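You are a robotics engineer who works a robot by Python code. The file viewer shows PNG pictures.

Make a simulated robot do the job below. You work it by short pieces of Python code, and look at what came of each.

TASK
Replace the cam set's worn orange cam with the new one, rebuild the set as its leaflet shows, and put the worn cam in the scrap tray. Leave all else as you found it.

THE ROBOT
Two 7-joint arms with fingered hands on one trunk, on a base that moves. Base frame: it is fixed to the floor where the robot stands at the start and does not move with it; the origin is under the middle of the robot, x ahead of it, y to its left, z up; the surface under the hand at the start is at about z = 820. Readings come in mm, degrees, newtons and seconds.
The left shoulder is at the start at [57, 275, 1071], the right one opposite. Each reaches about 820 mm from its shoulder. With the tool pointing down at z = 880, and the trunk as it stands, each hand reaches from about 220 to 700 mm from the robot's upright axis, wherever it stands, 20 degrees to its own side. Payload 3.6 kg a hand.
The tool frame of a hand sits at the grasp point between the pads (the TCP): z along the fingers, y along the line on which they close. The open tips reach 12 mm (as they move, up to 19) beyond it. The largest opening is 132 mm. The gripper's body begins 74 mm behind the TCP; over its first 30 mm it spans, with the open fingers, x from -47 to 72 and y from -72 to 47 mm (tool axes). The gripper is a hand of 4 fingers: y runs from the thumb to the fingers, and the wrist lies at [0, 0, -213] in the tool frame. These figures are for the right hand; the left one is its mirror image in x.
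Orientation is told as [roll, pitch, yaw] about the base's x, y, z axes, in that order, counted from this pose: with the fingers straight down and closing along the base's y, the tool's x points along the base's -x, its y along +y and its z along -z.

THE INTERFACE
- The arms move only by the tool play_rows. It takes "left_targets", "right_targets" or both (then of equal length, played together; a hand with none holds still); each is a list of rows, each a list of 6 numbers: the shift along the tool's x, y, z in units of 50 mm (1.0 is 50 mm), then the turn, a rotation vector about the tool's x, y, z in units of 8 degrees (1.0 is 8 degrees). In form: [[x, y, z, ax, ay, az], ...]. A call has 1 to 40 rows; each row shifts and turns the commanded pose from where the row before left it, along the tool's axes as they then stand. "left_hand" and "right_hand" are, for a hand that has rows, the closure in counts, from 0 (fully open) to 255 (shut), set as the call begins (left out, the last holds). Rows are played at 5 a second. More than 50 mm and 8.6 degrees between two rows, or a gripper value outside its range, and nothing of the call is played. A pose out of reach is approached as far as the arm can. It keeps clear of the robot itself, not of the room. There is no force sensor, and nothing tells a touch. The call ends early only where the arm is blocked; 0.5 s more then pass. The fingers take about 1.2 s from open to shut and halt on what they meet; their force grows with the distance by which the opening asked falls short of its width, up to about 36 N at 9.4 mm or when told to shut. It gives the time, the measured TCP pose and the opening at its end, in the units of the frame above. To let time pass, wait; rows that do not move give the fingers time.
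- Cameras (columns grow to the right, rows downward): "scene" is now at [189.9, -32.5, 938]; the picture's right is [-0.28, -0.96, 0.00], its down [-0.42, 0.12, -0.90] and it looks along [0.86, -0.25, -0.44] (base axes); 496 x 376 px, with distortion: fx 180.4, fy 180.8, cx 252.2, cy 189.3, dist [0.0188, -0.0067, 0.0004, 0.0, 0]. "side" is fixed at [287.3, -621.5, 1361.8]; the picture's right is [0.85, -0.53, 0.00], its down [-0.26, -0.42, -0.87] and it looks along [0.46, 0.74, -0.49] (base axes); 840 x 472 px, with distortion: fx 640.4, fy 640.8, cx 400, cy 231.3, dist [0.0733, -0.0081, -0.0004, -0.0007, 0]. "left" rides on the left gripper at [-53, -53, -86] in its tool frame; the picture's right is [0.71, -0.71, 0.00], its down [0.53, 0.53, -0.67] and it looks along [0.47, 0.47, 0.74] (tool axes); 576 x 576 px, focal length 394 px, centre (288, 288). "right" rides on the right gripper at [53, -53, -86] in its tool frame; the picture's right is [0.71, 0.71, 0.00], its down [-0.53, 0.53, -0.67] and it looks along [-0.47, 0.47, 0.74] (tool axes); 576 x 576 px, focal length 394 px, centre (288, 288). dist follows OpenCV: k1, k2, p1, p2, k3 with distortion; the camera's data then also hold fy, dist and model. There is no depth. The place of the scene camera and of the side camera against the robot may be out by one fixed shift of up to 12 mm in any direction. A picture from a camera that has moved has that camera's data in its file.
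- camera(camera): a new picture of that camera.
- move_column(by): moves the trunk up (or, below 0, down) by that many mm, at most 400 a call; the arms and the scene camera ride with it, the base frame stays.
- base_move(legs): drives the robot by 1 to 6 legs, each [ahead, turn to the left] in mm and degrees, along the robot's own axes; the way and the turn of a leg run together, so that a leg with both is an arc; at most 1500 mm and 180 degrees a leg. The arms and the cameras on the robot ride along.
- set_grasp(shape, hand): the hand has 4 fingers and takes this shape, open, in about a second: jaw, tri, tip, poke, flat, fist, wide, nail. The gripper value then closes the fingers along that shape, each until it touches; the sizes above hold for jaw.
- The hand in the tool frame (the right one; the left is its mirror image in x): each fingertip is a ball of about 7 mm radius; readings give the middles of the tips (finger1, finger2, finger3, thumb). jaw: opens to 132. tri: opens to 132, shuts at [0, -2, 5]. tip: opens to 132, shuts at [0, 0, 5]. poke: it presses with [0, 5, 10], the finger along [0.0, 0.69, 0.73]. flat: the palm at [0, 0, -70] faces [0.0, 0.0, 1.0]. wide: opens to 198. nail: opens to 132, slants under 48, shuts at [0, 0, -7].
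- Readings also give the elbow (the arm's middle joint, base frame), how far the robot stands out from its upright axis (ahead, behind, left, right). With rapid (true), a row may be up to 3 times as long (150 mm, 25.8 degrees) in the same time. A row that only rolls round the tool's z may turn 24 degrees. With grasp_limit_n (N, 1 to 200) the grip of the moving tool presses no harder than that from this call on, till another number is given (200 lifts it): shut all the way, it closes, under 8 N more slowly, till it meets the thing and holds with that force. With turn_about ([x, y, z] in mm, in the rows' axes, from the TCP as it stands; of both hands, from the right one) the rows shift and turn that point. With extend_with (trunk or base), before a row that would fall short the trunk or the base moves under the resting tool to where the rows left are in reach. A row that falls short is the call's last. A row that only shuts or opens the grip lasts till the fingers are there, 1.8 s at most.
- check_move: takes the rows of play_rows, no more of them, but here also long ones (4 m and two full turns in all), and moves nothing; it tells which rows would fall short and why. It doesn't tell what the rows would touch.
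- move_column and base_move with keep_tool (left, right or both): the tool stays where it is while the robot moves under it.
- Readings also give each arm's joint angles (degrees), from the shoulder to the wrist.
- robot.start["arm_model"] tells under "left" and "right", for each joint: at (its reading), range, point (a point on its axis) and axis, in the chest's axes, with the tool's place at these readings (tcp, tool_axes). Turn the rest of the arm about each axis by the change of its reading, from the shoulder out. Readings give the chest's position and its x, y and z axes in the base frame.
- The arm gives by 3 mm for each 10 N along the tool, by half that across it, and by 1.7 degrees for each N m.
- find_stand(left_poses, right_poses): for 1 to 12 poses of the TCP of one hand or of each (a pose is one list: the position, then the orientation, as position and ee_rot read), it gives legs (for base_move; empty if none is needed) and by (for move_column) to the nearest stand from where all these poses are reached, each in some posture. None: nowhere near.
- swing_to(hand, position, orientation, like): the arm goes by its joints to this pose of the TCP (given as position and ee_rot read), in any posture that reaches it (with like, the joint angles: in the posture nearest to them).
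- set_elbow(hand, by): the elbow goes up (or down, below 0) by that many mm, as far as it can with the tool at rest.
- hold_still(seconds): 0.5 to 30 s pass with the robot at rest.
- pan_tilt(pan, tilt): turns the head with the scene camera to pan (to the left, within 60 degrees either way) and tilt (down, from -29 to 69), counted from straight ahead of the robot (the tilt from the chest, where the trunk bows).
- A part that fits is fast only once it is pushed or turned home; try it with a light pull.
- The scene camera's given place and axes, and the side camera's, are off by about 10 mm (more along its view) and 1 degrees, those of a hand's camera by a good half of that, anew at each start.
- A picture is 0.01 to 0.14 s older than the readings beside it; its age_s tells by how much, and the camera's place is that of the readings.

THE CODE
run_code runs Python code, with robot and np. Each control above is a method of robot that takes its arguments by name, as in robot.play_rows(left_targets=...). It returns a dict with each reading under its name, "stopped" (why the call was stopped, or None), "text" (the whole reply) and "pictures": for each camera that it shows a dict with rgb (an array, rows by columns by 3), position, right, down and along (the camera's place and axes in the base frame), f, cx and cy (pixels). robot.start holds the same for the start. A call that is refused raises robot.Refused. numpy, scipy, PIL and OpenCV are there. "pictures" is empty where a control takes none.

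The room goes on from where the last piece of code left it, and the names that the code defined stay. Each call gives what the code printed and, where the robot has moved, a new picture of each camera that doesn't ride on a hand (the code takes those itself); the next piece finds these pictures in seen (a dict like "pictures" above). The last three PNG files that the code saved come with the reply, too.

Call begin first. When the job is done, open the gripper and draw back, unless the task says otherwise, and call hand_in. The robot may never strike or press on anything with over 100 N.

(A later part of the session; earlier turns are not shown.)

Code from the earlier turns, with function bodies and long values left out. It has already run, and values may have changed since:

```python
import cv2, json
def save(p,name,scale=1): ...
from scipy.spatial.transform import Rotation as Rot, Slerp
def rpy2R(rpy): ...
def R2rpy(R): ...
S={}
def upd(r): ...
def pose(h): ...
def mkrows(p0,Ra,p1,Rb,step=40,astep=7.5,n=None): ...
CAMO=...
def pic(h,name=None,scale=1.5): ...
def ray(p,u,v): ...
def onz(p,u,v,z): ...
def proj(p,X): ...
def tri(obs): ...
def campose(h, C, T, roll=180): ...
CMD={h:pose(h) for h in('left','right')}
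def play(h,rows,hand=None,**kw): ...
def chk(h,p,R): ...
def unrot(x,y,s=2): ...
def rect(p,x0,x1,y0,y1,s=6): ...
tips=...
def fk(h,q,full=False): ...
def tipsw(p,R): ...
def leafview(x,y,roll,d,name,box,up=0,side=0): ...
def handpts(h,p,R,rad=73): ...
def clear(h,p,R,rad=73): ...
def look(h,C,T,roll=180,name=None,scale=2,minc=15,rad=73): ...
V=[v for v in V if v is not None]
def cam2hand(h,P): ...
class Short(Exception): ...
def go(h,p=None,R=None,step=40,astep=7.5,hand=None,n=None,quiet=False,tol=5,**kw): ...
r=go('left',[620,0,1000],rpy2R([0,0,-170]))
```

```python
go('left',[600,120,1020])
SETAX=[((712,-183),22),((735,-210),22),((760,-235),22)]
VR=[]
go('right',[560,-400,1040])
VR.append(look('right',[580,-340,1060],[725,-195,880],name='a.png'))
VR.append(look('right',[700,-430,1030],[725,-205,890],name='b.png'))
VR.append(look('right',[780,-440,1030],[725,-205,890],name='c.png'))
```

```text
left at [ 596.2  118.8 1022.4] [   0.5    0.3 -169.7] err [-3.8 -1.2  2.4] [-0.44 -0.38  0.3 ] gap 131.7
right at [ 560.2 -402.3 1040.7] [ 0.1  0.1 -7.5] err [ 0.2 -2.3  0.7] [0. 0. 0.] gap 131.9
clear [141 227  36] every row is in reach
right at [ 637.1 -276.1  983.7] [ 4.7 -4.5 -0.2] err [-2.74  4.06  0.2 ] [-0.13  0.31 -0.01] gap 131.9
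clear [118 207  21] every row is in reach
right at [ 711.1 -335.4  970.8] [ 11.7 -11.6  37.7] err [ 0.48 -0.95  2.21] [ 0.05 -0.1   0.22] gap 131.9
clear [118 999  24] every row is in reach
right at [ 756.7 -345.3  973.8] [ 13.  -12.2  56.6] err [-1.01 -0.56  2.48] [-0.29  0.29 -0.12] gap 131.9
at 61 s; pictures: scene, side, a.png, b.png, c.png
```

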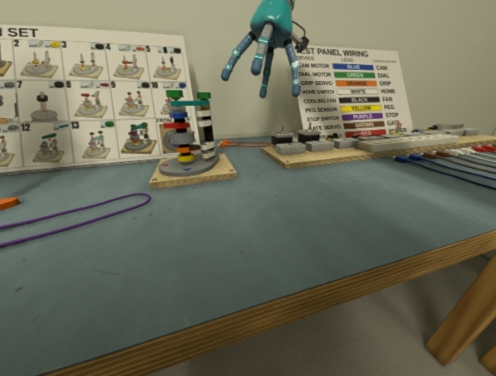

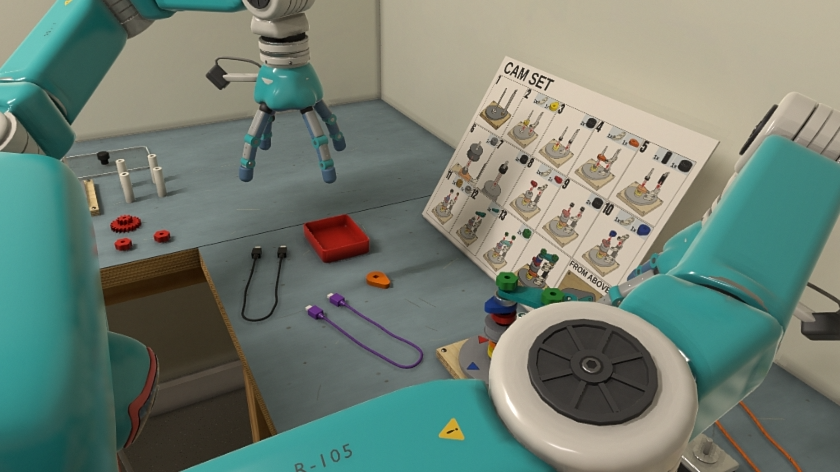

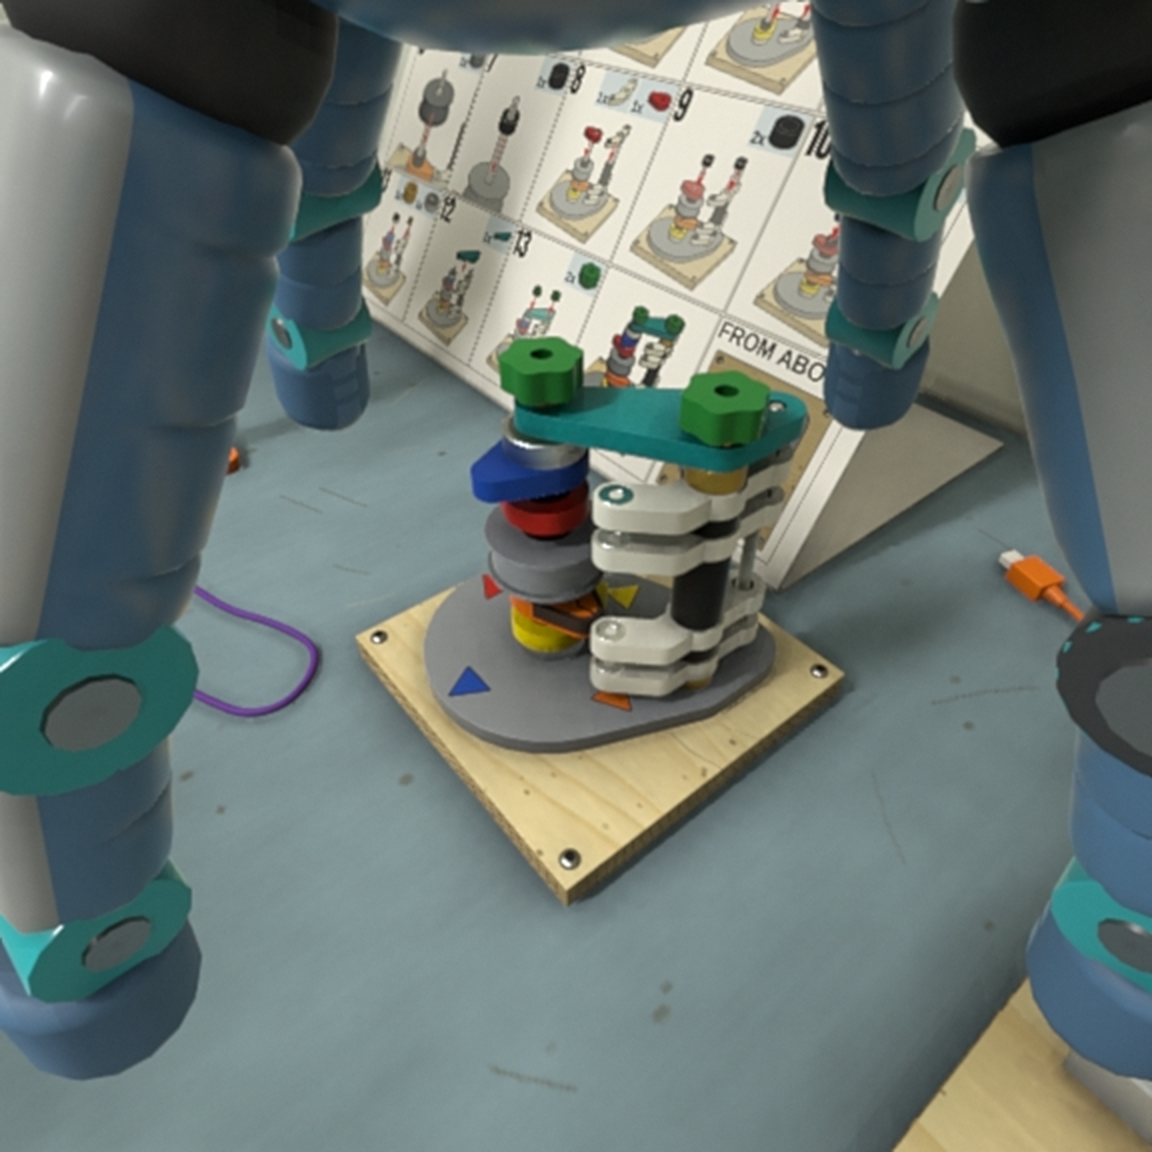

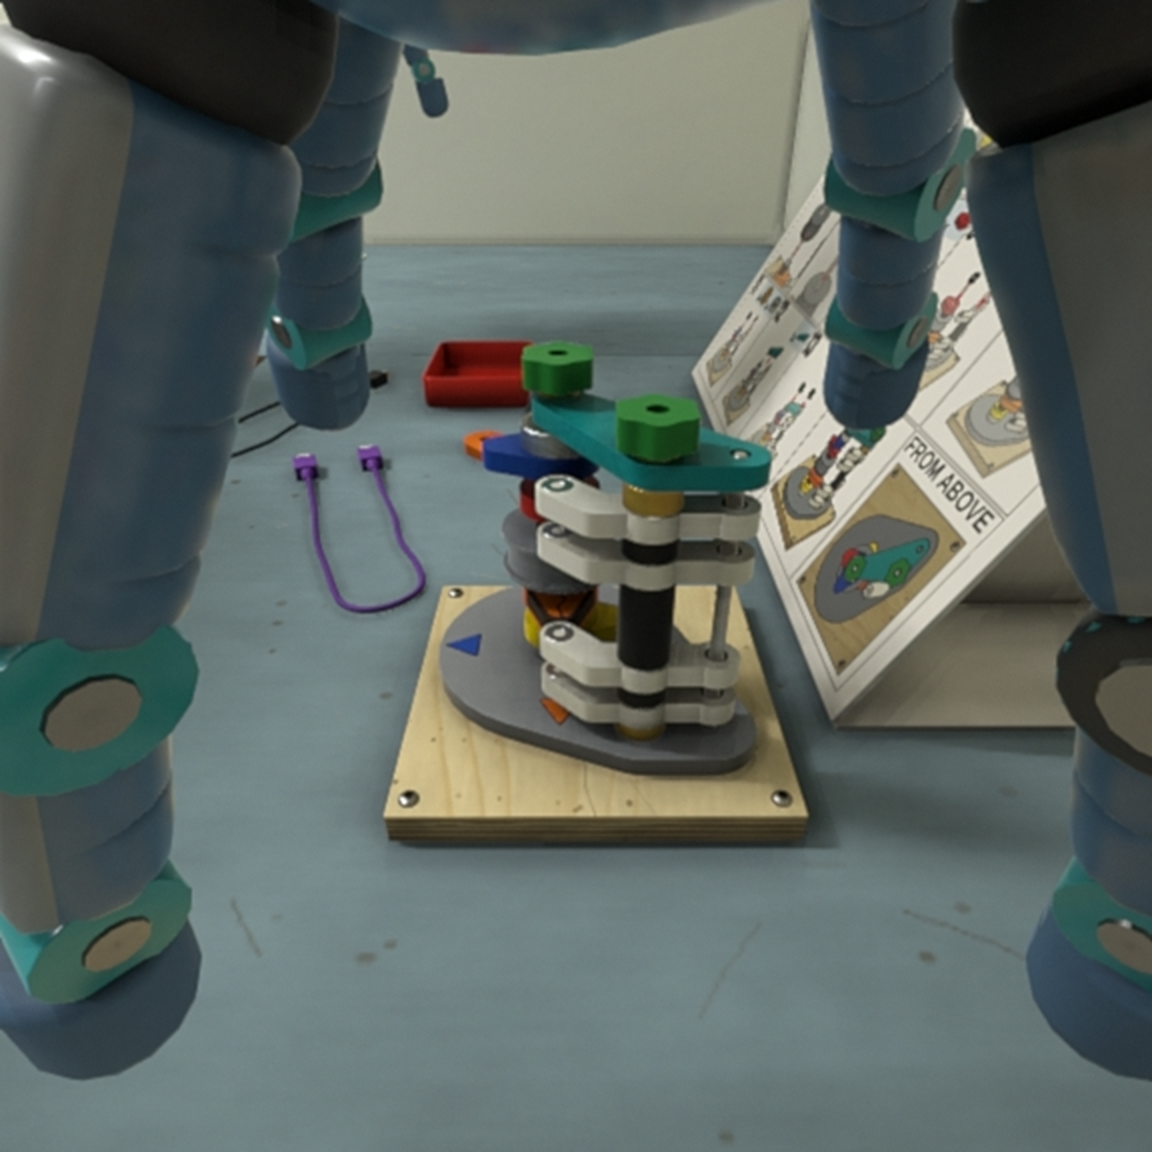

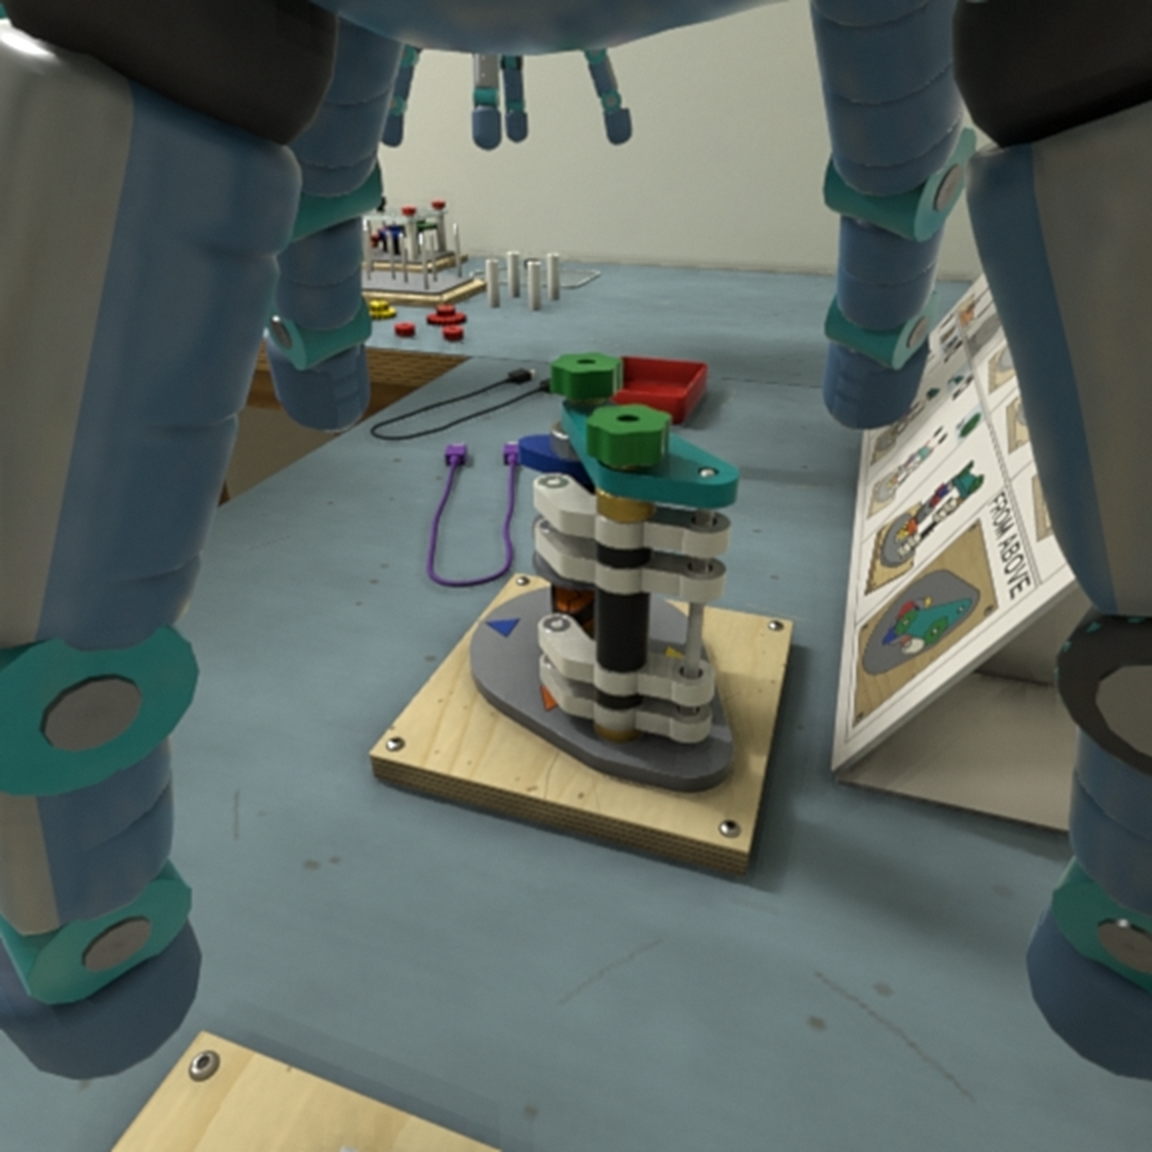

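```python
go('right',[660,-370,1010],rpy2R([5,-5,20]))
VR.append(look('right',[600,-320,1090],[725,-195,870],roll=140))
VR.append(look('right',[600,-320,1090],[725,-195,870],roll=220))
VR.append(look('right',[540,-200,1050],[725,-195,870]))
VR.append(look('right',[640,-260,1130],[725,-195,860]))
VR=[v for v in VR if v is not None];print(len(VR))
man={('l',0):dict(LB=(348,846),LF=(766,922),RF=(771,680),RB=(484,647),red=(597,840),blue=(738,776),yel=(512,745),n1=(627,407),n2=(568,378)),
('l',1):dict(LB=(320,751),LF=(518,991),RF=(843,788),red=(456,833),blue=(648,846),n1=(557,389),n2=(623,372)),
('l',2):dict(LF=(306,882),RF=(772,899),LB=(419,675),RB=(719,682),red=(398,759),blue=(496,840),n1=(500,381),n2=(667,379)),
('l',3):dict(LF=(336,716),RF=(601,886),RB=(757,649),blue=(451,743),n1=(489,424),n2=(674,434)),
('l',4):dict(LB=(335,651),LF=(638,839),RF=(797,543),red=(527,725),blue=(682,686),yel=(492,581),n1=(590,451),n2=(587,261),rod=(506,263)),
('r',0):dict(LF=(379,637),RF=(569,857),RB=(819,670),blue=(469,685),n1=(541,354),n2=(727,391),rod=(777,407)),
('r',1):dict(LF=(456,593),RF=(408,797),RB=(782,797),blue=(468,645),n1=(557,352),n2=(658,408),rod=(740,455)),
('r',2):dict(LF=(523,580),RF=(395,743),RB=(730,827),LB=(776,625),blue=(504,627),n1=(586,362),n2=(628,418),rod=(708,472))}
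from scipy.optimize import least_squares
def Rv(x): return Rot.from_rotvec(x).as_matrix()
def ba(views,obs,X0,sp=0.9,sa=0.12,spx=0.4,c0=None):
    # views: list of (hand, P); obs: list of (view idx,name,u,v)
    names=sorted(X0);ni={n:i for i,n in enumerate(names)};nv=len(views)
    Cn=np.array([P['position'] for _,P in views]);Mn=np.array([orth(np.array([P['right'],P['down'],P['along']]).T) for _,P in views])
    hi=np.array([0 if hh=='left' else 1 for hh,_ in views])
    vi=np.array([o[0] for o in obs]);pi=np.array([ni[o[1]] for o in obs]);uv=np.array([o[2:4] for o in obs])
    def unpack(x):
        c=x[:14].reshape(2,7);d=x[14:14+6*nv].reshape(nv,6);X=x[14+6*nv:].reshape(-1,3);return c,d,X
    def res(x):
        c,d,X=unpack(x)
        dR=Rv(np.radians(d[:,3:]));M=dR@Mn
        tcp=Cn+Mn[:,:,2]*114
        C=tcp+d[:,:3]-M[:,:,2]*114+np.einsum('nij,nj->ni',M,c[hi,:3])
        M=M@Rv(np.radians(c[:,3:6]))[hi]
        Y=np.einsum('nji,nj->ni',M[vi],X[pi]-C[vi]);f=394.2+c[hi,6][vi]
        e=(287.5+Y[:,:2]/Y[:,2:]*f[:,None]-uv)/spx
        return np.r_[e.ravel(),(d[:,:3]/sp).ravel(),(d[:,3:]/sa).ravel(),(c[:,:3]/5).ravel(),(c[:,3:6]/0.8).ravel(),c[:,6]/2]
    x0=np.r_[np.zeros(14+6*nv),np.array([X0[n] for n in names]).ravel()]
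    s=least_squares(res,x0,loss='soft_l1',f_scale=2)
    c,d,X=unpack(s.x);e=s.fun[:2*len(obs)].reshape(-1,2)*spx
    return c,d,{n:X[i] for n,i in ni.items()},e,s
def orth(M):
    U,_,Vt=np.linalg.svd(M);return U@Vt
views=[];obs=[]
for (hh,i),dd in man.items():
    views.append(('left',V[i]) if hh=='l' else ('right',VR[i]))
    for n,(x,y) in dd.items(): obs.append((len(views)-1,n,*unrot(x+0.5,y+0.5)))
X0={n:tri([(views[o[0]][1],o[2],o[3]) for o in obs if o[1]==n])[0] for n in set(o[1] for o in obs)}
CAL,d,LM,e,s=ba(views,obs,X0)
print(CAL);print(d);print(np.sqrt((e**2).mean()));[print(n,v) for n,v in LM.items()]
```

```text
right at [ 660.6 -370.5 1012.5] [ 4.8 -5.1 19.8] err [ 0.6 -0.5  2.5] [-0.15 -0.16 -0.22] gap 131.9
clear [136 169  33] every row is in reach
right at [ 647.6 -268.8 1001. ] [-24.4  -9.8  33. ] err [-2.98  2.14  0.72] [-0.32 -0.29 -0.16] gap 131.9
clear [136 160  29] every row is in reach
right at [ 647.2 -269.6 1002.7] [ 10.2  23.8 -29.1] err [-1.86 -0.18  2.42] [-0.25  0.36 -0.14] gap 131.9
clear [130 178  13] too close
clear [139 145  21] every row is in reach
right at [ 671.7 -236.1 1023. ] [-14.8  14.4  -9.3] err [-0.45 -0.69 -0.34] [-0.11  0.23  0.17] gap 131.9
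6
[[ 2.    2.91 -3.89  0.06 -0.21  0.21  0.42]
 [ 2.91 -0.38  2.44  0.23  0.06  0.02 -0.33]]
[[ 0.29  0.4   0.93  0.01 -0.05 -0.04]
 [ 0.14 -0.11  0.14 -0.    0.03  0.01]
 [ 0.41  0.1  -0.98 -0.01 -0.04  0.03]
 [-0.59 -0.12 -0.34 -0.01  0.05  0.02]
 [-0.3  -0.78  0.3  -0.04  0.03 -0.01]
 [-0.02  0.28  1.01  0.01 -0.01  0.01]
 [-0.41 -0.13 -0.91 -0.06 -0.02  0.04]
 [ 0.45  0.31 -0.13  0.02  0.04 -0.06]]
0.25930837444501226
LB [ 793.47 -138.98  834.46]
LF [ 673.68 -126.3   834.44]
RB [ 780.8  -258.54  834.54]
RF [ 661.07 -245.92  834.8 ]
blue [ 679.59 -175.99  841.7 ]
n1 [ 716.58 -179.44  957.29]
n2 [ 739.33 -227.49  955.42]
red [ 720.27 -143.    841.31]
rod [ 763.   -230.15  942.07]
yel [ 753.45 -183.05  841.88]
at 69 s; pictures: scene, side
```

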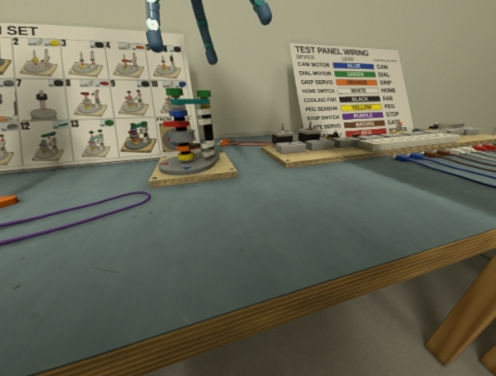

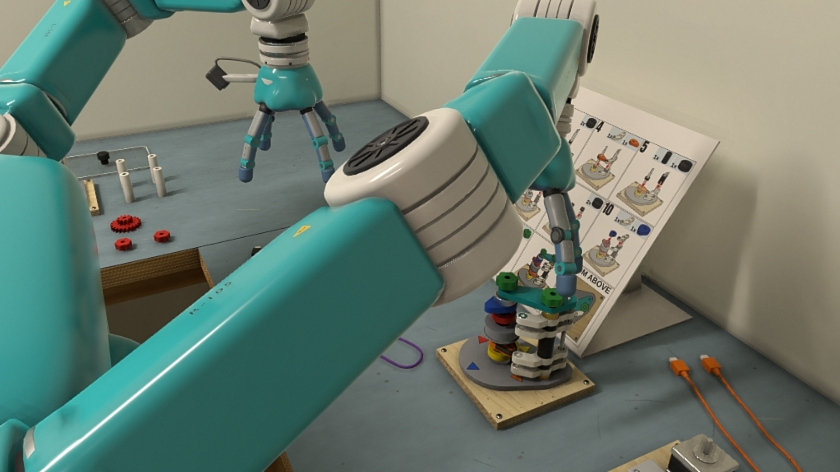

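```python
def fixcam(h,P,d=None):
    c=CAL[0 if h=='left' else 1]
    Mn=orth(np.array([P['right'],P['down'],P['along']]).T);Cn=np.array(P['position'],float)
    d=np.zeros(6) if d is None else d
    M=Rv(np.radians(d[3:]))@Mn;C=Cn+Mn[:,2]*114+d[:3]-M[:,2]*114+M@c[:3]
    Mc=M@Rv(np.radians(c[3:6]))
    o,Mt=CAMO[h];Rh=orth(M@Mt);ph=Cn+Mn[:,2]*114+d[:3]-M[:,2]*114-Rh@o
    return dict(rgb=P['rgb'],position=C,right=Mc[:,0],down=Mc[:,1],along=Mc[:,2],f=394.2+c[6],cx=287.5,cy=287.5,raw=P,hand=h,hp=ph,hR=Rh)
TRI=dict(red=None,blue=None,yel=None)
def cmask(rgb,n):
    f=rgb.astype(float);r,g,b=f[...,0],f[...,1],f[...,2];s=r+g+b+15
    if n=='red': return np.clip(((r-np.maximum(g,b))/s-0.08)/0.2,0,1)*(g<0.62*r+25)
    if n=='blue': return np.clip(((b-np.maximum(r,g))/s-0.04)/0.12,0,1)
    if n=='yel': return np.clip(((np.minimum(r,g)-b)/s-0.08)/0.15,0,1)
from scipy import ndimage as ndi
def det_tri(Q,n,w=22):
    X=LM[n];u,v=proj(Q,X)[0]
    if not(w<u<575-w and w<v<575-w): return None
    J=proj(Q,[X+[1,0,0],X+[0,1,0]])-[u,v];A=abs(np.linalg.det(J))
    x0,y0=int(u)-w,int(v)-w;m=cmask(Q['rgb'][y0:y0+2*w+1,x0:x0+2*w+1],n)
    lab,k=ndi.label(m>0.4);best=None
    for i in range(1,k+1):
        mm=ndi.binary_dilation(lab==i);ww=m*mm;cy,cx=ndi.center_of_mass(ww);a=ww.sum()/A
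        if mm[0].any() or mm[-1].any() or mm[:,0].any() or mm[:,-1].any(): continue
        dd=np.hypot(cx+x0-u,cy+y0-v)
        if a>25 and dd<9 and (best is None or dd<best[3]): best=(cx+x0,cy+y0,a,dd)
    return best
def det_dark(Q,n,w=4,rmm=1.3):
    X=LM[n];u,v=proj(Q,X)[0]
    if not(15<u<560 and 15<v<560): return None
    z=(X-Q['position'])@Q['along'];rp=rmm*Q['f']/z
    x0,y0=int(u)-14,int(v)-14;g=Q['rgb'][y0:y0+29,x0:x0+29].astype(np.float32).mean(2)
    g=cv2.resize(g,None,fx=5,fy=5,interpolation=cv2.INTER_CUBIC)
    r=ndi.gaussian_filter(g,rp*5*1.3)-ndi.gaussian_filter(g,rp*5*0.65)
    yy,xx=np.mgrid[:145,:145];xs=(xx-2)/5+x0;ys=(yy-2)/5+y0
    r2=np.where(np.hypot(xs-u,ys-v)<w,r,-99);i=np.unravel_index(r2.argmax(),r.shape)
    # surround must be wood coloured
    ring=proj(Q,[X+[6*np.cos(a),6*np.sin(a),-2] for a in np.arange(0,6.28,0.785)]).round().astype(int).clip(0,575)
    c=Q['rgb'][ring[:,1],ring[:,0]].astype(float);wood=((c[:,0]>c[:,2]*1.2)&(c[:,1]>c[:,2]*1.1)&(c[:,1]>c[:,0]*0.7)).sum()
    if wood<6 or r[i]<4: return None
    return xs[i],ys[i],r[i],np.hypot(xs[i]-u,ys[i]-v)
def pnp(h,P,ob,sp=1.0,sa=0.15,spx=0.4):
    X=np.array([LM[o[0]] if isinstance(o[0],str) else o[0] for o in ob]);uv=np.array([o[1:3] for o in ob])
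    def res(d): return np.r_[((proj(fixcam(h,P,d),X)-uv)/spx).ravel(),d[:3]/sp,d[3:]/sa]
    s=least_squares(res,np.zeros(6),loss='soft_l1',f_scale=2);return s.x,s.fun[:-6].reshape(-1,2)*spx
AMIN=40
def detect(h,P):
    Q=fixcam(h,P);ob=[]
    for n in TRI:
        b=det_tri(Q,n)
        if b and b[2]>AMIN: ob.append((n,*b))
    w=4
    if ob: Q=fixcam(h,P,pnp(h,P,ob)[0]);w=2.5
    for n in('LB','LF','RB','RF'):
        b=det_dark(Q,n,w)
        if b: ob.append((n,*b))
    return ob
allv=[('left',P) for P in V]+[('right',P) for P in VR]
AMIN=25
for hh,P in allv: print(hh,[(o[0],round(o[3]),round(o[4],1)) for o in detect(hh,P)])
```

```text
left [('red', 114, np.float64(0.7)), ('blue', 107, np.float64(1.1)), ('yel', 122, np.float64(0.8)), ('LB', 55, np.float64(1.9)), ('LF', 60, np.float64(2.4)), ('RB', 41, np.float64(1.3)), ('RF', 45, np.float64(1.4))]
left [('red', 111, np.float64(1.2)), ('blue', 108, np.float64(1.2)), ('LB', 24, np.float64(1.2)), ('LF', 55, np.float64(2.4)), ('RF', 52, np.float64(1.7))]
left [('red', 110, np.float64(1.5)), ('blue', 103, np.float64(1.1)), ('LB', 31, np.float64(1.5)), ('LF', 58, np.float64(1.7)), ('RB', 21, np.float64(1.8)), ('RF', 49, np.float64(2.3))]
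left [('red', 103, np.float64(1.5)), ('blue', 107, np.float64(1.6)), ('yel', 65, np.float64(2.5)), ('LF', 57, np.float64(1.2)), ('RB', 46, np.float64(1.6)), ('RF', 50, np.float64(1.7))]
left [('red', 112, np.float64(2.3)), ('blue', 107, np.float64(2.3)), ('yel', 119, np.float64(1.5)), ('LB', 46, np.float64(0.9)), ('LF', 50, np.float64(0.9)), ('RF', 59, np.float64(1.9))]
left [('red', 114, np.float64(2.3)), ('blue', 108, np.float64(2.3)), ('LB', 32, np.float64(1.2)), ('LF', 43, np.float64(1.0)), ('RB', 12, np.float64(2.4)), ('RF', 57, np.float64(2.3))]
left [('red', 114, np.float64(1.2)), ('blue', 109, np.float64(1.4)), ('LB', 42, np.float64(0.9)), ('LF', 44, np.float64(1.1)), ('RB', 13, np.float64(2.4)), ('RF', 53, np.float64(2.3))]
right [('red', 58, np.float64(2.4)), ('blue', 101, np.float64(0.6)), ('LF', 51, np.float64(1.6)), ('RB', 43, np.float64(1.9)), ('RF', 56, np.float64(1.2))]
right [('red', 369, np.float64(3.6)), ('blue', 98, np.float64(2.0)), ('LB', 22, np.float64(2.4)), ('LF', 43, np.float64(1.8)), ('RB', 40, np.float64(2.5)), ('RF', 53, np.float64(2.5))]
right [('blue', 95, np.float64(0.5)), ('yel', 25, np.float64(3.3)), ('LB', 41, np.float64(2.4)), ('LF', 41, np.float64(1.9)), ('RB', 44, np.float64(1.2)), ('RF', 45, np.float64(0.7))]
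right [('blue', 103, np.float64(2.5)), ('LB', 43, np.float64(1.0)), ('LF', 49, np.float64(1.0)), ('RB', 39, np.float64(1.0)), ('RF', 48, np.float64(0.6))]
right [('blue', 103, np.float64(1.0)), ('LB', 41, np.float64(1.3)), ('LF', 50, np.float64(0.9)), ('RB', 41, np.float64(1.2)), ('RF', 45, np.float64(0.7))]
right [('blue', 103, np.float64(2.2)), ('yel', 73, np.float64(0.9)), ('LB', 49, np.float64(0.6)), ('LF', 48, np.float64(1.2)), ('RB', 41, np.float64(0.3)), ('RF', 42, np.float64(0.1))]
at 69 s; pictures: none, as the robot has not moved
```

```python
def crop(rgb,u,v,w,s,marks=(),rot=True):
    M=np.array([[1/s,0,u-w],[0,1/s,v-w]],float)
    im=cv2.warpAffine(rgb,M,(int(2*w*s),int(2*w*s)),flags=cv2.INTER_CUBIC|cv2.WARP_INVERSE_MAP)
    for (x,y,c) in marks: cv2.circle(im,(int(round((x-u+w)*s)),int(round((y-v+w)*s))),2,c,-1)
    return np.rot90(im,2).copy() if rot else im
rows=[]
for hh,P in allv[:7]+allv[7:10]:
    ob=detect(hh,P);row=[]
    for o in ob[:7]: row.append(crop(P['rgb'],o[1],o[2],12,5,[(o[1],o[2],(0,255,0))]))
    while len(row)<7: row.append(np.zeros((120,120,3),np.uint8))
    rows.append(np.hstack(row))
save(np.vstack(rows),'a.png')
```

```text
at 69 s; pictures: a.png
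```

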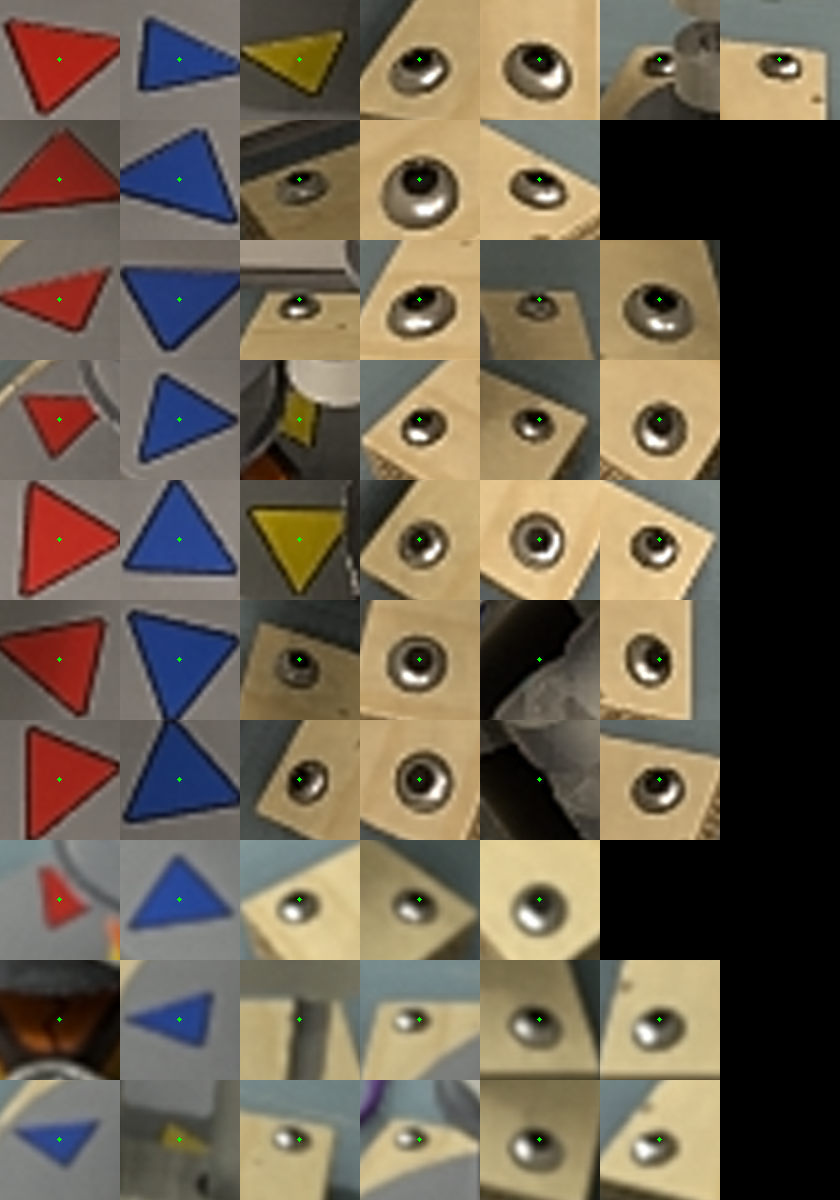

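```python
def ortho(Q,c,z,w,s=5,wy=None):
    wy=w if wy is None else wy
    xs=np.arange(-w*s,w*s+1)/s;ys=np.arange(-wy*s,wy*s+1)/s
    A,B=np.meshgrid(xs,ys)   # picture up = +x, picture left = +y
    W=np.c_[c[0]-B.ravel(),c[1]-A.ravel(),np.full(A.size,z)]
    uv=proj(Q,W).reshape(*A.shape,2).astype(np.float32)
    return cv2.remap(Q['rgb'],uv[...,0],uv[...,1],cv2.INTER_CUBIC)
def det_screw(Q,n):
    X=LM[n];u,v=proj(Q,X)[0]
    if not(15<u<560 and 15<v<560): return None
    if (X-Q['position'])[2]/np.linalg.norm(X-Q['position'])>-0.4: return None
    o=ortho(Q,X,X[2],7,5).astype(np.float32);yy,xx=np.mgrid[-35:36,-35:36]/5;rr=np.hypot(xx,yy)
    ring=o[(rr>5.3)&(rr<6.5)];ref=np.median(ring,0)
    if not(ref[0]>ref[2]*1.2 and ref[1]>ref[2]*1.12 and ref[1]>0.7*ref[0]): return None
    ch=(o[...,0]*.5+o[...,1]*.5-o[...,2])/(ref[0]*.5+ref[1]*.5-ref[2])
    if np.mean(ch[(rr>5.3)&(rr<6.5)]<0.6)>0.1: return None
    m=np.clip((0.8-ch)/0.3,0,1)*(rr<6)
    b=ndi.binary_fill_holes(m>0.5);m=np.maximum(m,ndi.binary_erosion(b,iterations=1));a=m.sum()/25
    if not 25<a<65: return None
    cx,cy=(m*xx).sum()/m.sum(),(m*yy).sum()/m.sum()
    uu,vv=proj(Q,[X[0]-cy,X[1]-cx,X[2]])[0]
    return uu,vv,a,np.hypot(uu-u,vv-v)
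def detect(h,P):
    Q=fixcam(h,P);ob=[];lo,hi=(100,125) if h=='left' else (90,118)
    for n in TRI:
        b=det_tri(Q,n)
        if b and (lo<b[2]<hi if n!='yel' else 117<b[2]<128): ob.append((n,*b))
    for it in range(2):
        if ob: Q=fixcam(h,P,pnp(h,P,ob)[0])
        ob=[o for o in ob if o[0] in TRI]
        for n in('LB','LF','RB','RF'):
            b=det_screw(Q,n)
            if b: ob.append((n,*b))
    return ob
for n in('LB','LF','RB','RF'): LM[n][2]=833.2
manobs=[o for o in obs if o[1] in('n1','n2','rod')];vmap={0:0,1:1,2:2,3:3,4:4,5:7,6:8,7:9}
def refit():
    global CAL,LM,DV
    ob2=[(vmap[o[0]],*o[1:]) for o in manobs]
    for i,(hh,P) in enumerate(allv): ob2+=[(i,*o[:3]) for o in detect(hh,P)]
    CAL,DV,LM,e,s=ba(allv,ob2,LM);print(len(ob2),np.sqrt((e**2).mean()));return ob2,e,s
for it in range(2): ob2,e,s=refit()
print(CAL);print(DV);[print(n,v) for n,v in LM.items()]
print([(o[0],o[1],ee.round(1)) for o,ee in zip(ob2,e) if np.abs(ee).max()>0.5])
cov=np.linalg.inv(s.jac.T@s.jac);print(np.sqrt(np.diag(cov))[:14])
```

```text
78 0.11721054765958505
77 0.1211511439266996
[[ 2.23  2.24 -4.7   0.1  -0.25  0.24 -0.16]
 [ 3.44 -0.61  1.71  0.34 -0.06 -0.05 -0.19]]
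[[-0.16  0.77  1.1  -0.01 -0.03  0.  ]
 [ 0.01 -0.09  0.18  0.02  0.01 -0.  ]
 [ 0.28  0.27 -0.83  0.01  0.01 -0.  ]
 [-0.53  0.23 -0.35 -0.01  0.02 -0.02]
 [-0.51 -1.06  0.09 -0.04  0.    0.04]
 [ 0.28 -0.37 -0.01 -0.02 -0.    0.  ]
 [ 0.52  0.53  0.07  0.01 -0.01  0.  ]
 [-0.24  0.5   1.08  0.03  0.03  0.01]
 [-0.71 -0.13 -0.78 -0.05  0.    0.02]
 [ 0.28  0.32 -0.09  0.06  0.03 -0.03]
 [-0.11 -0.51 -0.34 -0.05  0.01 -0.01]
 [ 0.24 -0.13 -0.02 -0.01 -0.02 -0.  ]
 [ 0.62 -0.41  0.07 -0.02 -0.03  0.  ]]
LB [ 793.56 -138.29  833.19]
LF [ 673.05 -125.58  833.06]
RB [ 780.75 -258.68  833.4 ]
RF [ 660.3  -246.07  833.15]
blue [ 679.35 -175.12  840.48]
n1 [ 716.24 -179.18  956.84]
n2 [ 739.06 -227.46  955.01]
red [ 720.25 -141.95  840.49]
rod [ 762.86 -230.07  941.63]
yel [ 753.49 -182.79  840.73]
[(2, 'n1', array([ 0.1, -0.5]))]
[0.81 0.88 2.79 0.13 0.15 0.14 1.57 1.01 1.02 3.14 0.16 0.18 0.16 1.75]
at 69 s; pictures: none, as the robot has not moved
```

```python
QV=[fixcam(hh,P,DV[i]) for i,(hh,P) in enumerate(allv)]
SH=np.array([716.3,-179.0]);PO=np.array([739.06,-227.46]);ROD=np.array([762.86,-230.07])
def sidev(Q,c,z0,z1,w,s=8,grid=True,step=10):
    d=np.r_[np.array(c[:2])-Q['position'][:2],0];d/=np.linalg.norm(d);rt=np.cross(d,[0,0,1.])
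    xs=np.arange(-w*s,w*s+1)/s;zs=z1-np.arange(0,(z1-z0)*s+1)/s
    A,Z=np.meshgrid(xs,zs);W=np.c_[c[0]+A.ravel()*rt[0],c[1]+A.ravel()*rt[1],Z.ravel()]
    uv=proj(Q,W).reshape(*A.shape,2).astype(np.float32)
    im=cv2.remap(Q['rgb'],uv[...,0],uv[...,1],cv2.INTER_CUBIC)
    if grid:
        for z in range(int(np.ceil(z0/step)*step),int(z1)+1,step):
            y=int(round((z1-z)*s));cv2.line(im,(0,y),(12,y),(255,255,0),1);cv2.line(im,(im.shape[1]-12,y),(im.shape[1],y),(255,255,0),1);cv2.putText(im,str(z),(14,y+4),0,0.4,(255,255,0),1)
        for x in range(-(int(w)//step)*step,int(w)+1,step):
            X=int(round((x+w)*s));cv2.line(im,(X,0),(X,14),(255,255,0),1);cv2.line(im,(X,im.shape[0]-14),(X,im.shape[0]),(255,255,0),1)
    return im
save(np.hstack([sidev(QV[0],SH,830,965,35),sidev(QV[2],SH,830,965,35)]),'a.png')
save(np.hstack([sidev(QV[8],PO,830,965,35),sidev(QV[1],SH,830,965,35)]),'b.png')
```

```text
at 69 s; pictures: a.png, b.png
```

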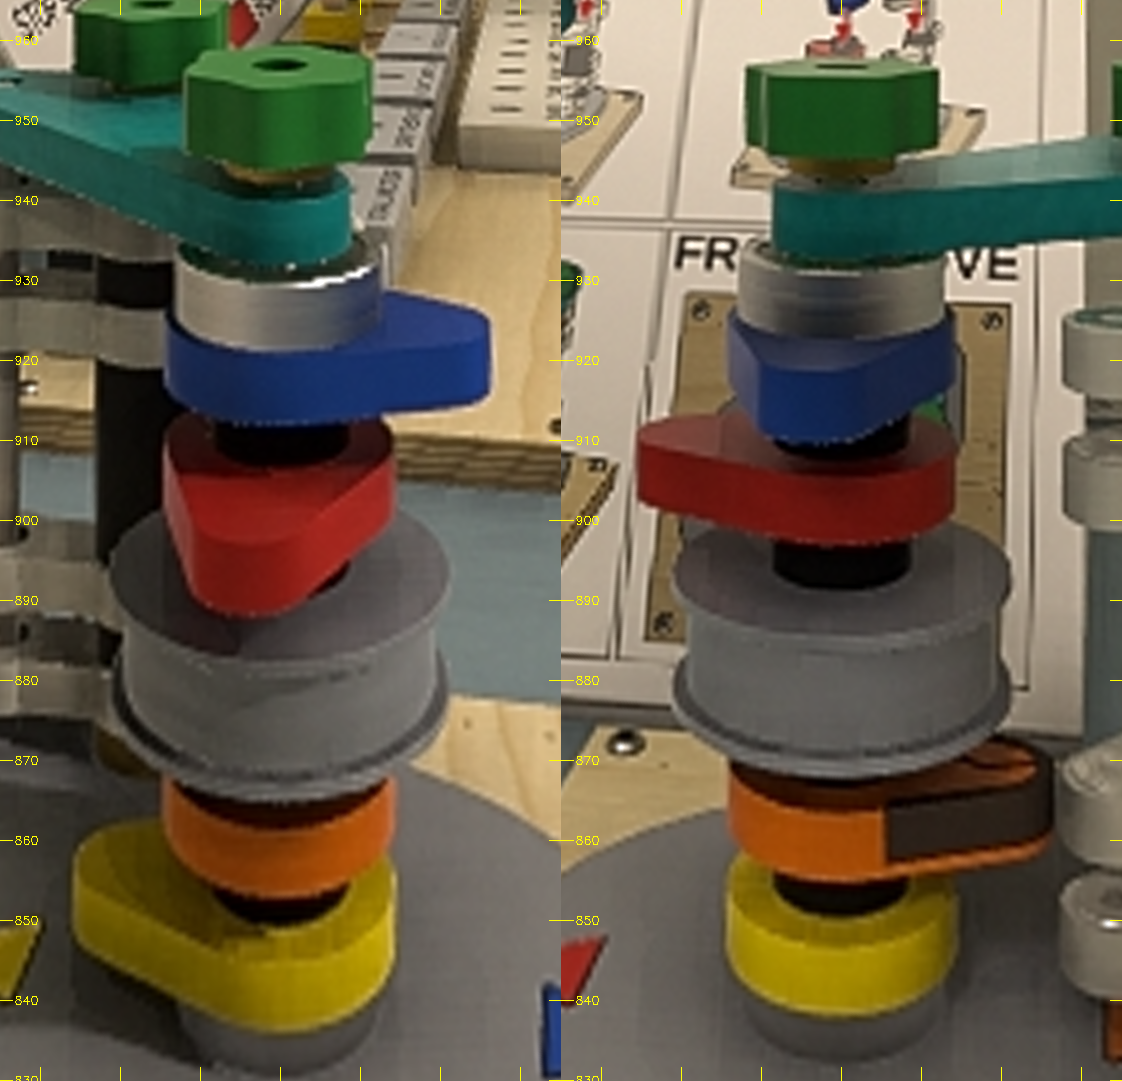

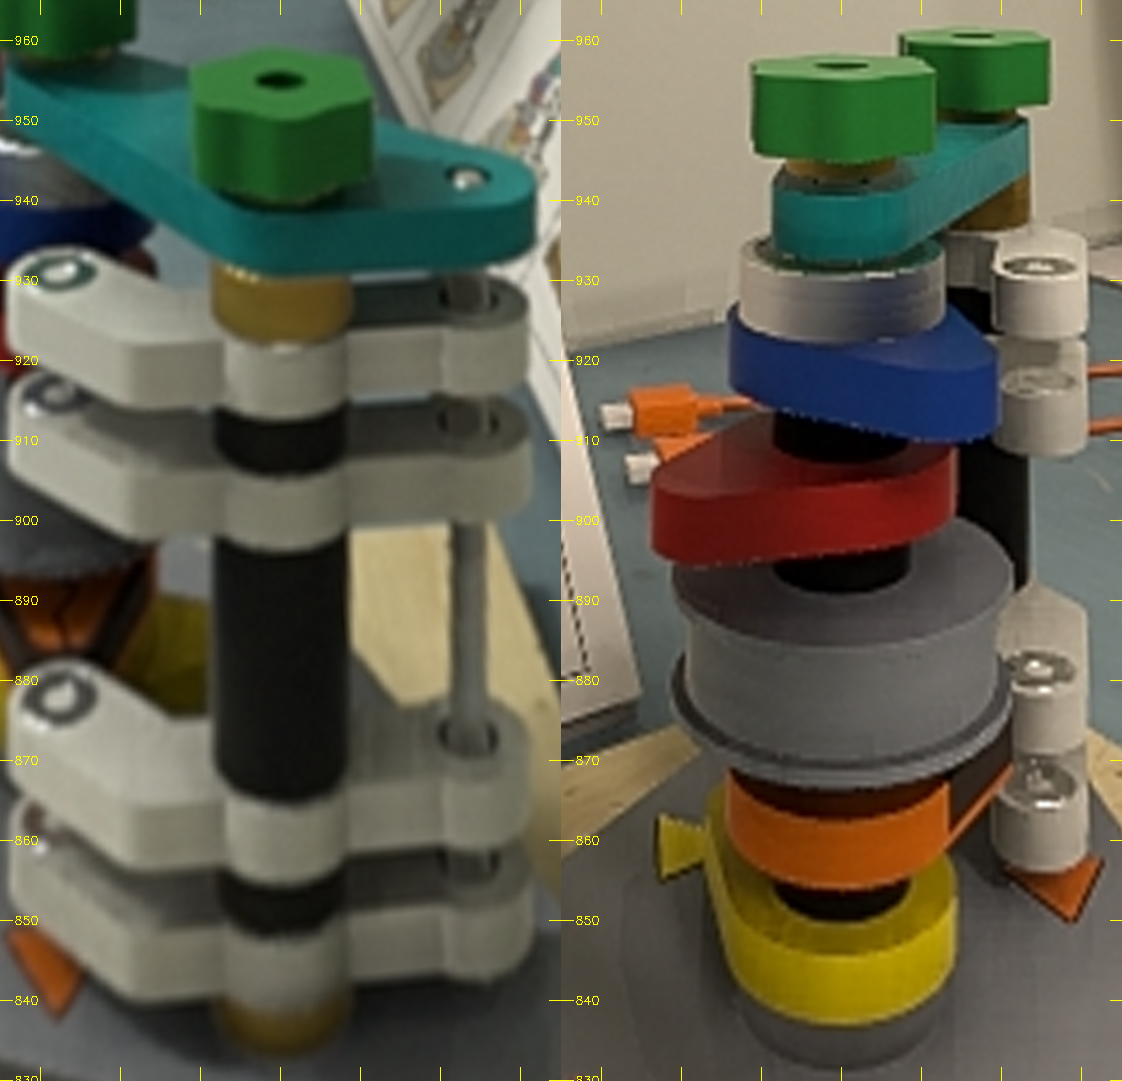

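```python
go('right',[560,-250,1000],rpy2R([0,0,0]))
Z=[[0]*6]
def grip(h,val,**kw):
    r=play(h,Z,val,**kw);return r
def tips(h): return np.array(S[h+'_fingertips'])
def shape(h,s): return upd(robot.set_grasp(shape=s,hand=h))
SH_T={}
for s in('jaw','tip','tri','nail'):
    shape('right',s)
    for v in(0,60,120,160,190,220,255):
        grip('right',v);SH_T[s,v]=(S['right_finger_gap'],tips('right'));print(s,v,S['right_finger_gap'],S['right_fingertips'])
    grip('right',0)
print(S['clock'])
```

```text
right at [ 554.3 -252.  1000. ] [-0.1 -0.1 -0.1] err [-5.7 -2.   0. ] [-0.1 -0.1 -0.1] gap 131.9
clock: 69.9
left_position: [597.0, 118.6, 1021.3]
left_ee_rot: [0.2, 0.2, -169.7]
left_finger_gap: 131.7
left_shape: jaw
left_fingertips: [[-73.1, 0.6, 4.7], [-0.3, 73.6, 3.8], [73.4, -0.1, 5.2], [-0.5, -73.1, 4.4]]
left_joint angles: [111.0, 80.9, -79.4, 115.9, 117.7, -94.4, -12.8]
left_elbow: [456.0, 371.7, 1198.8]
right_position: [554.3, -252.0, 1000.0]
right_ee_rot: [-0.1, -0.1, -0.1]
right_finger_gap: 131.9
right_shape: jaw
right_fingertips: [[72.2, -0.1, 4.2], [0.6, 72.1, 5.5], [-72.0, -1.1, 5.2], [0.0, -72.9, 4.9]]
right_joint angles: [120.6, 50.1, -87.1, 106.1, 119.9, -83.2, -19.9]
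right_elbow: [432.4, -513.8, 1237.0]
right joints allow a turn about the tool's z of: [220.0, -160.0]
trunk travel left (down, up): [-325.0, 351.0]
robot x, y, heading: [175.1, -104.9, -7.9]
stands out: [476.0, 256.0, 581.0, 432.0]
chest position: [192.1, -107.5, 1048.3]
chest axes: [[0.9884, -0.13, -0.079], [0.1304, 0.9915, -0.0002], [0.0784, -0.0101, 0.9969]]
head pan, tilt: [-16.2, 26.2]
Traceback (most recent call last):
  File "code23", line 2, in <module>
    go('right',[560,-250,1000],rpy2R([0,0,0]))
    ~~^^^^^^^^^^^^^^^^^^^^^^^^^^^^^^^^^^^^^^^^
  File "code16", line 19, in go
    CMD[h]=(pm,Rm); print(r['text']); raise Short(str(e))
                                      ^^^^^^^^^^^^^^^^^^^
Short: [-5.7 -2.   0. ]
at 70 s; pictures: scene, side
```

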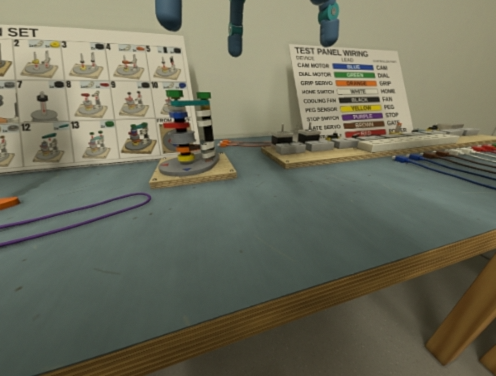

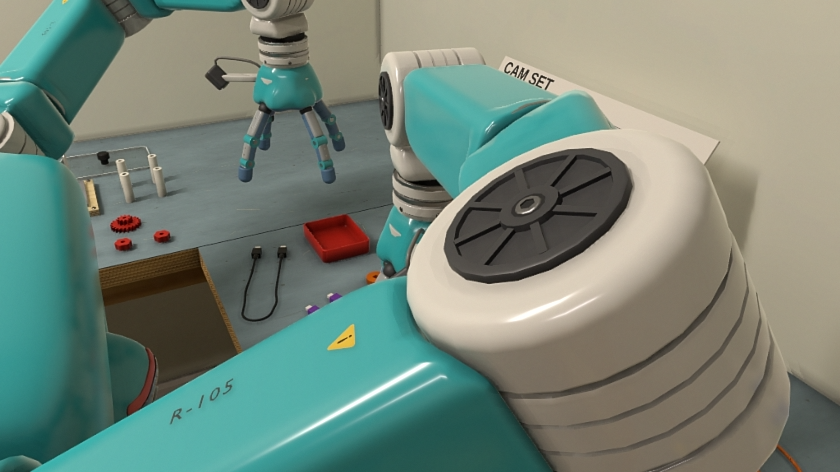

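```python
CMD['right']=(np.array([560.,-250,1000]),rpy2R([0,0,0]))
Z=[[0]*6]
def grip(h,val,**kw):
    r=play(h,Z,val,**kw);return r
def tips(h): return np.array(S[h+'_fingertips'])
def shape(h,s): return upd(robot.set_grasp(shape=s,hand=h))
def wait(t=0.5): return upd(robot.hold_still(seconds=t))
wait(1);print(S['right_position'],S['right_joint angles'],S['chest position'])
wait(1);print(S['right_position'])
SH_T={}
for s in('jaw','tip','tri','nail'):
    shape('right',s);print(S['right_position'])
    for v in(0,60,120,160,190,220,255):
        grip('right',v);SH_T[s,v]=(S['right_finger_gap'],tips('right'));print(s,v,S['right_finger_gap'],S['right_fingertips'])
    grip('right',0)
print(S['clock'],S['right_position'])
```

```text
[554.3, -251.7, 1000.2] [120.6, 50.0, -87.1, 105.9, 120.0, -83.2, -19.9] [192.0, -107.7, 1048.3]
[554.3, -251.6, 1000.1]
[554.3, -251.7, 1000.1]
jaw 0 131.9 [[72.2, -0.1, 4.2], [0.6, 72.1, 5.5], [-72.0, -1.1, 5.2], [0.0, -72.9, 4.9]]
jaw 60 94.3 [[54.0, 0.4, 4.5], [-0.3, 54.9, 4.6], [-54.0, -0.1, 5.3], [0.2, -56.6, 4.4]]
jaw 120 69.3 [[40.8, 0.2, 4.9], [0.2, 40.9, 5.2], [-41.5, 0.0, 4.3], [-0.6, -41.9, 4.2]]
jaw 160 49.7 [[31.0, 0.1, 5.0], [0.2, 30.4, 5.5], [-30.1, -0.2, 4.7], [-0.1, -30.7, 4.9]]
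jaw 190 34.7 [[21.8, -0.1, 5.3], [-0.3, 21.8, 4.8], [-21.8, 0.4, 4.5], [-0.6, -22.7, 4.8]]
jaw 220 19.6 [[12.5, -0.2, 2.5], [-0.4, 12.0, 2.8], [-12.0, 0.4, 2.7], [0.8, -12.8, 4.1]]
jaw 255 0.1 [[6.3, -0.6, 5.1], [0.0, 5.8, 5.7], [-5.6, -0.7, 4.8], [-0.1, -5.3, 5.0]]
[554.3, -251.7, 1000.1]
tip 0 132.1 [[96.2, -0.4, -9.1], [-0.1, 73.5, 5.2], [-95.9, 0.3, -9.7], [0.0, -72.4, 5.2]]
tip 60 95.5 [[94.4, 0.2, -8.0], [-0.3, 53.7, 6.1], [-95.1, 0.6, -7.7], [-0.5, -55.3, 5.0]]
tip 120 69.8 [[92.1, 0.0, -6.0], [0.2, 41.5, 5.1], [-91.6, -0.5, -4.9], [0.0, -42.8, 4.7]]
tip 160 47.5 [[91.6, 0.0, -5.2], [-0.2, 29.0, 4.8], [-92.3, 0.4, -5.9], [0.2, -30.0, 4.3]]
tip 190 35.1 [[91.5, 0.4, -5.8], [-0.1, 23.3, 5.3], [-92.3, 0.4, -5.9], [0.2, -23.3, 5.0]]
tip 220 17.6 [[91.4, 0.1, -5.0], [-0.3, 14.5, 4.4], [-92.1, -0.5, -5.1], [-0.2, -14.6, 5.4]]
tip 255 0.0 [[92.5, -0.5, -6.1], [-0.2, 5.4, 5.0], [-95.3, -0.1, -9.0], [0.1, -3.4, 4.8]]
[554.3, -251.7, 1000.1]
tri 0 131.2 [[72.2, -0.1, 5.2], [-0.9, 73.5, 4.6], [-71.7, -0.3, 6.2], [-0.3, -73.4, 5.0]]
tri 60 99.2 [[56.5, 0.1, 5.0], [0.1, 56.8, 4.6], [-57.1, -0.5, 5.4], [0.5, -56.7, 5.1]]
tri 120 65.7 [[38.6, -0.9, 5.1], [-0.3, 38.0, 4.9], [-37.9, 0.9, 4.1], [0.3, -41.0, 4.7]]
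tri 160 48.0 [[31.0, 0.6, 4.6], [0.1, 31.9, 5.2], [-30.8, 0.0, 4.9], [0.4, -31.6, 4.3]]
tri 190 34.6 [[19.7, 0.2, 4.1], [-0.5, 20.8, 4.2], [-21.0, 0.0, 3.6], [-0.2, -22.0, 4.8]]
tri 220 17.3 [[13.2, 0.1, 3.7], [-0.3, 14.0, 4.2], [-13.7, -0.1, 4.2], [0.3, -14.1, 5.1]]
tri 255 0.2 [[6.0, 0.0, 6.3], [-0.2, 5.2, 4.8], [-5.9, 0.6, 4.9], [-0.5, -4.6, 5.9]]
[554.3, -251.7, 1000.1]
nail 0 130.5 [[96.1, 0.1, -9.6], [0.1, 72.2, 4.2], [-94.6, -0.4, -8.5], [0.3, -72.0, 5.1]]
nail 60 100.3 [[94.0, 0.4, -7.0], [0.1, 56.1, 6.3], [-94.2, 0.0, -7.6], [0.2, -57.0, 4.4]]
nail 120 69.6 [[96.0, 0.4, -9.7], [0.1, 40.0, 3.9], [-90.0, 0.1, -5.0], [-0.2, -41.1, 4.3]]
nail 160 50.3 [[96.0, 0.4, -9.7], [0.4, 31.7, -5.4], [-95.5, 0.2, -9.4], [0.0, -31.7, -5.8]]
nail 190 33.1 [[94.0, 0.2, -6.8], [0.0, 21.9, -6.7], [-95.5, 0.2, -9.4], [0.1, -24.0, -6.9]]
nail 220 16.7 [[91.4, 0.0, -6.1], [0.2, 14.0, -7.8], [-95.1, 0.7, -9.4], [0.2, -14.5, -7.2]]
nail 255 0.0 [[91.4, 0.0, -6.1], [0.0, 3.8, -8.1], [-91.8, -0.9, -5.7], [-0.7, -3.5, -8.9]]
114.0 [554.3, -251.7, 1000.1]
at 114 s; pictures: scene, side
```

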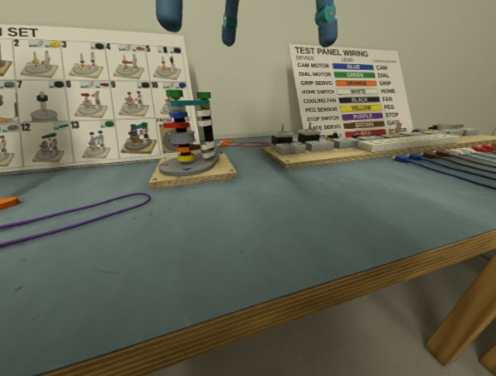

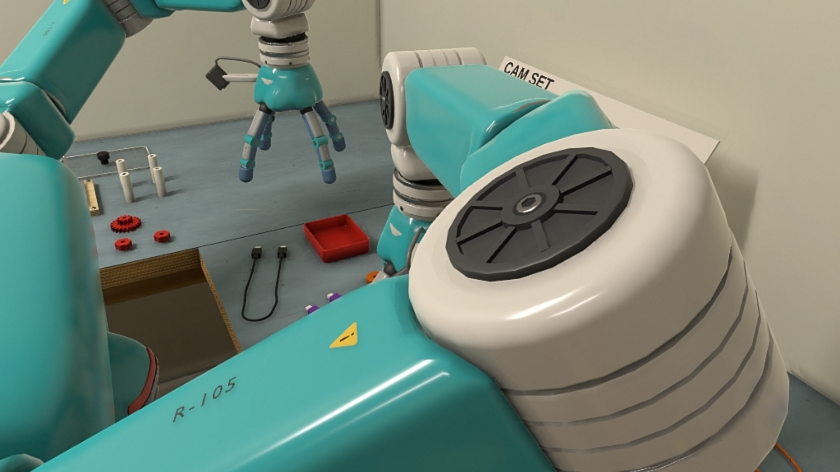

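```python
shape('right','tip');grip('right',200)
go('right',[560,-250,950],rpy2R([0,0,0]),tol=8)
CMD['left']=(CMD['left'][0],CMD['left'][1])
P1=look('left',[560,10,1000],[556,-250,990],name=None)
hp=pose('right')[0];Q=fixcam('left',P1);a=sidev(Q,hp,930,1060,110,s=5)
go('right',R=rpy2R([0,0,90]),tol=8);Q=fixcam('left',pic('left'));hp2=pose('right')[0];b=sidev(Q,hp2,930,1060,110,s=5)
print(hp,hp2,S['right_finger_gap'])
save(np.vstack([a,b]),'a.png')
shape('right','jaw');grip('right',200);Q=fixcam('left',pic('left'));save(sidev(Q,hp2,930,1060,110,s=5),'b.png')
```

```text
right at [ 558.  -251.   950.4] [-0.1  0.  -0.1] err [-2.  -1.   0.4] [-0.1  0.  -0.1] gap 28.8
clear [122 243  97] every row is in reach
left at [ 559.4 -105.6  995.3] [ 36.2  31.3 144.4] err [ 1.15 -1.7   1.35] [-0.53 -0.59  0.07] gap 131.7
right at [ 557.5 -251.1  950.2] [ 0.   0.  90.3] err [-2.5 -1.1  0.2] [0.  0.  0.3] gap 28.8
[ 558.2 -251.1  950.6] [ 557.5 -251.1  950.2] 28.8
at 127 s; pictures: scene, side, a.png, b.png
```

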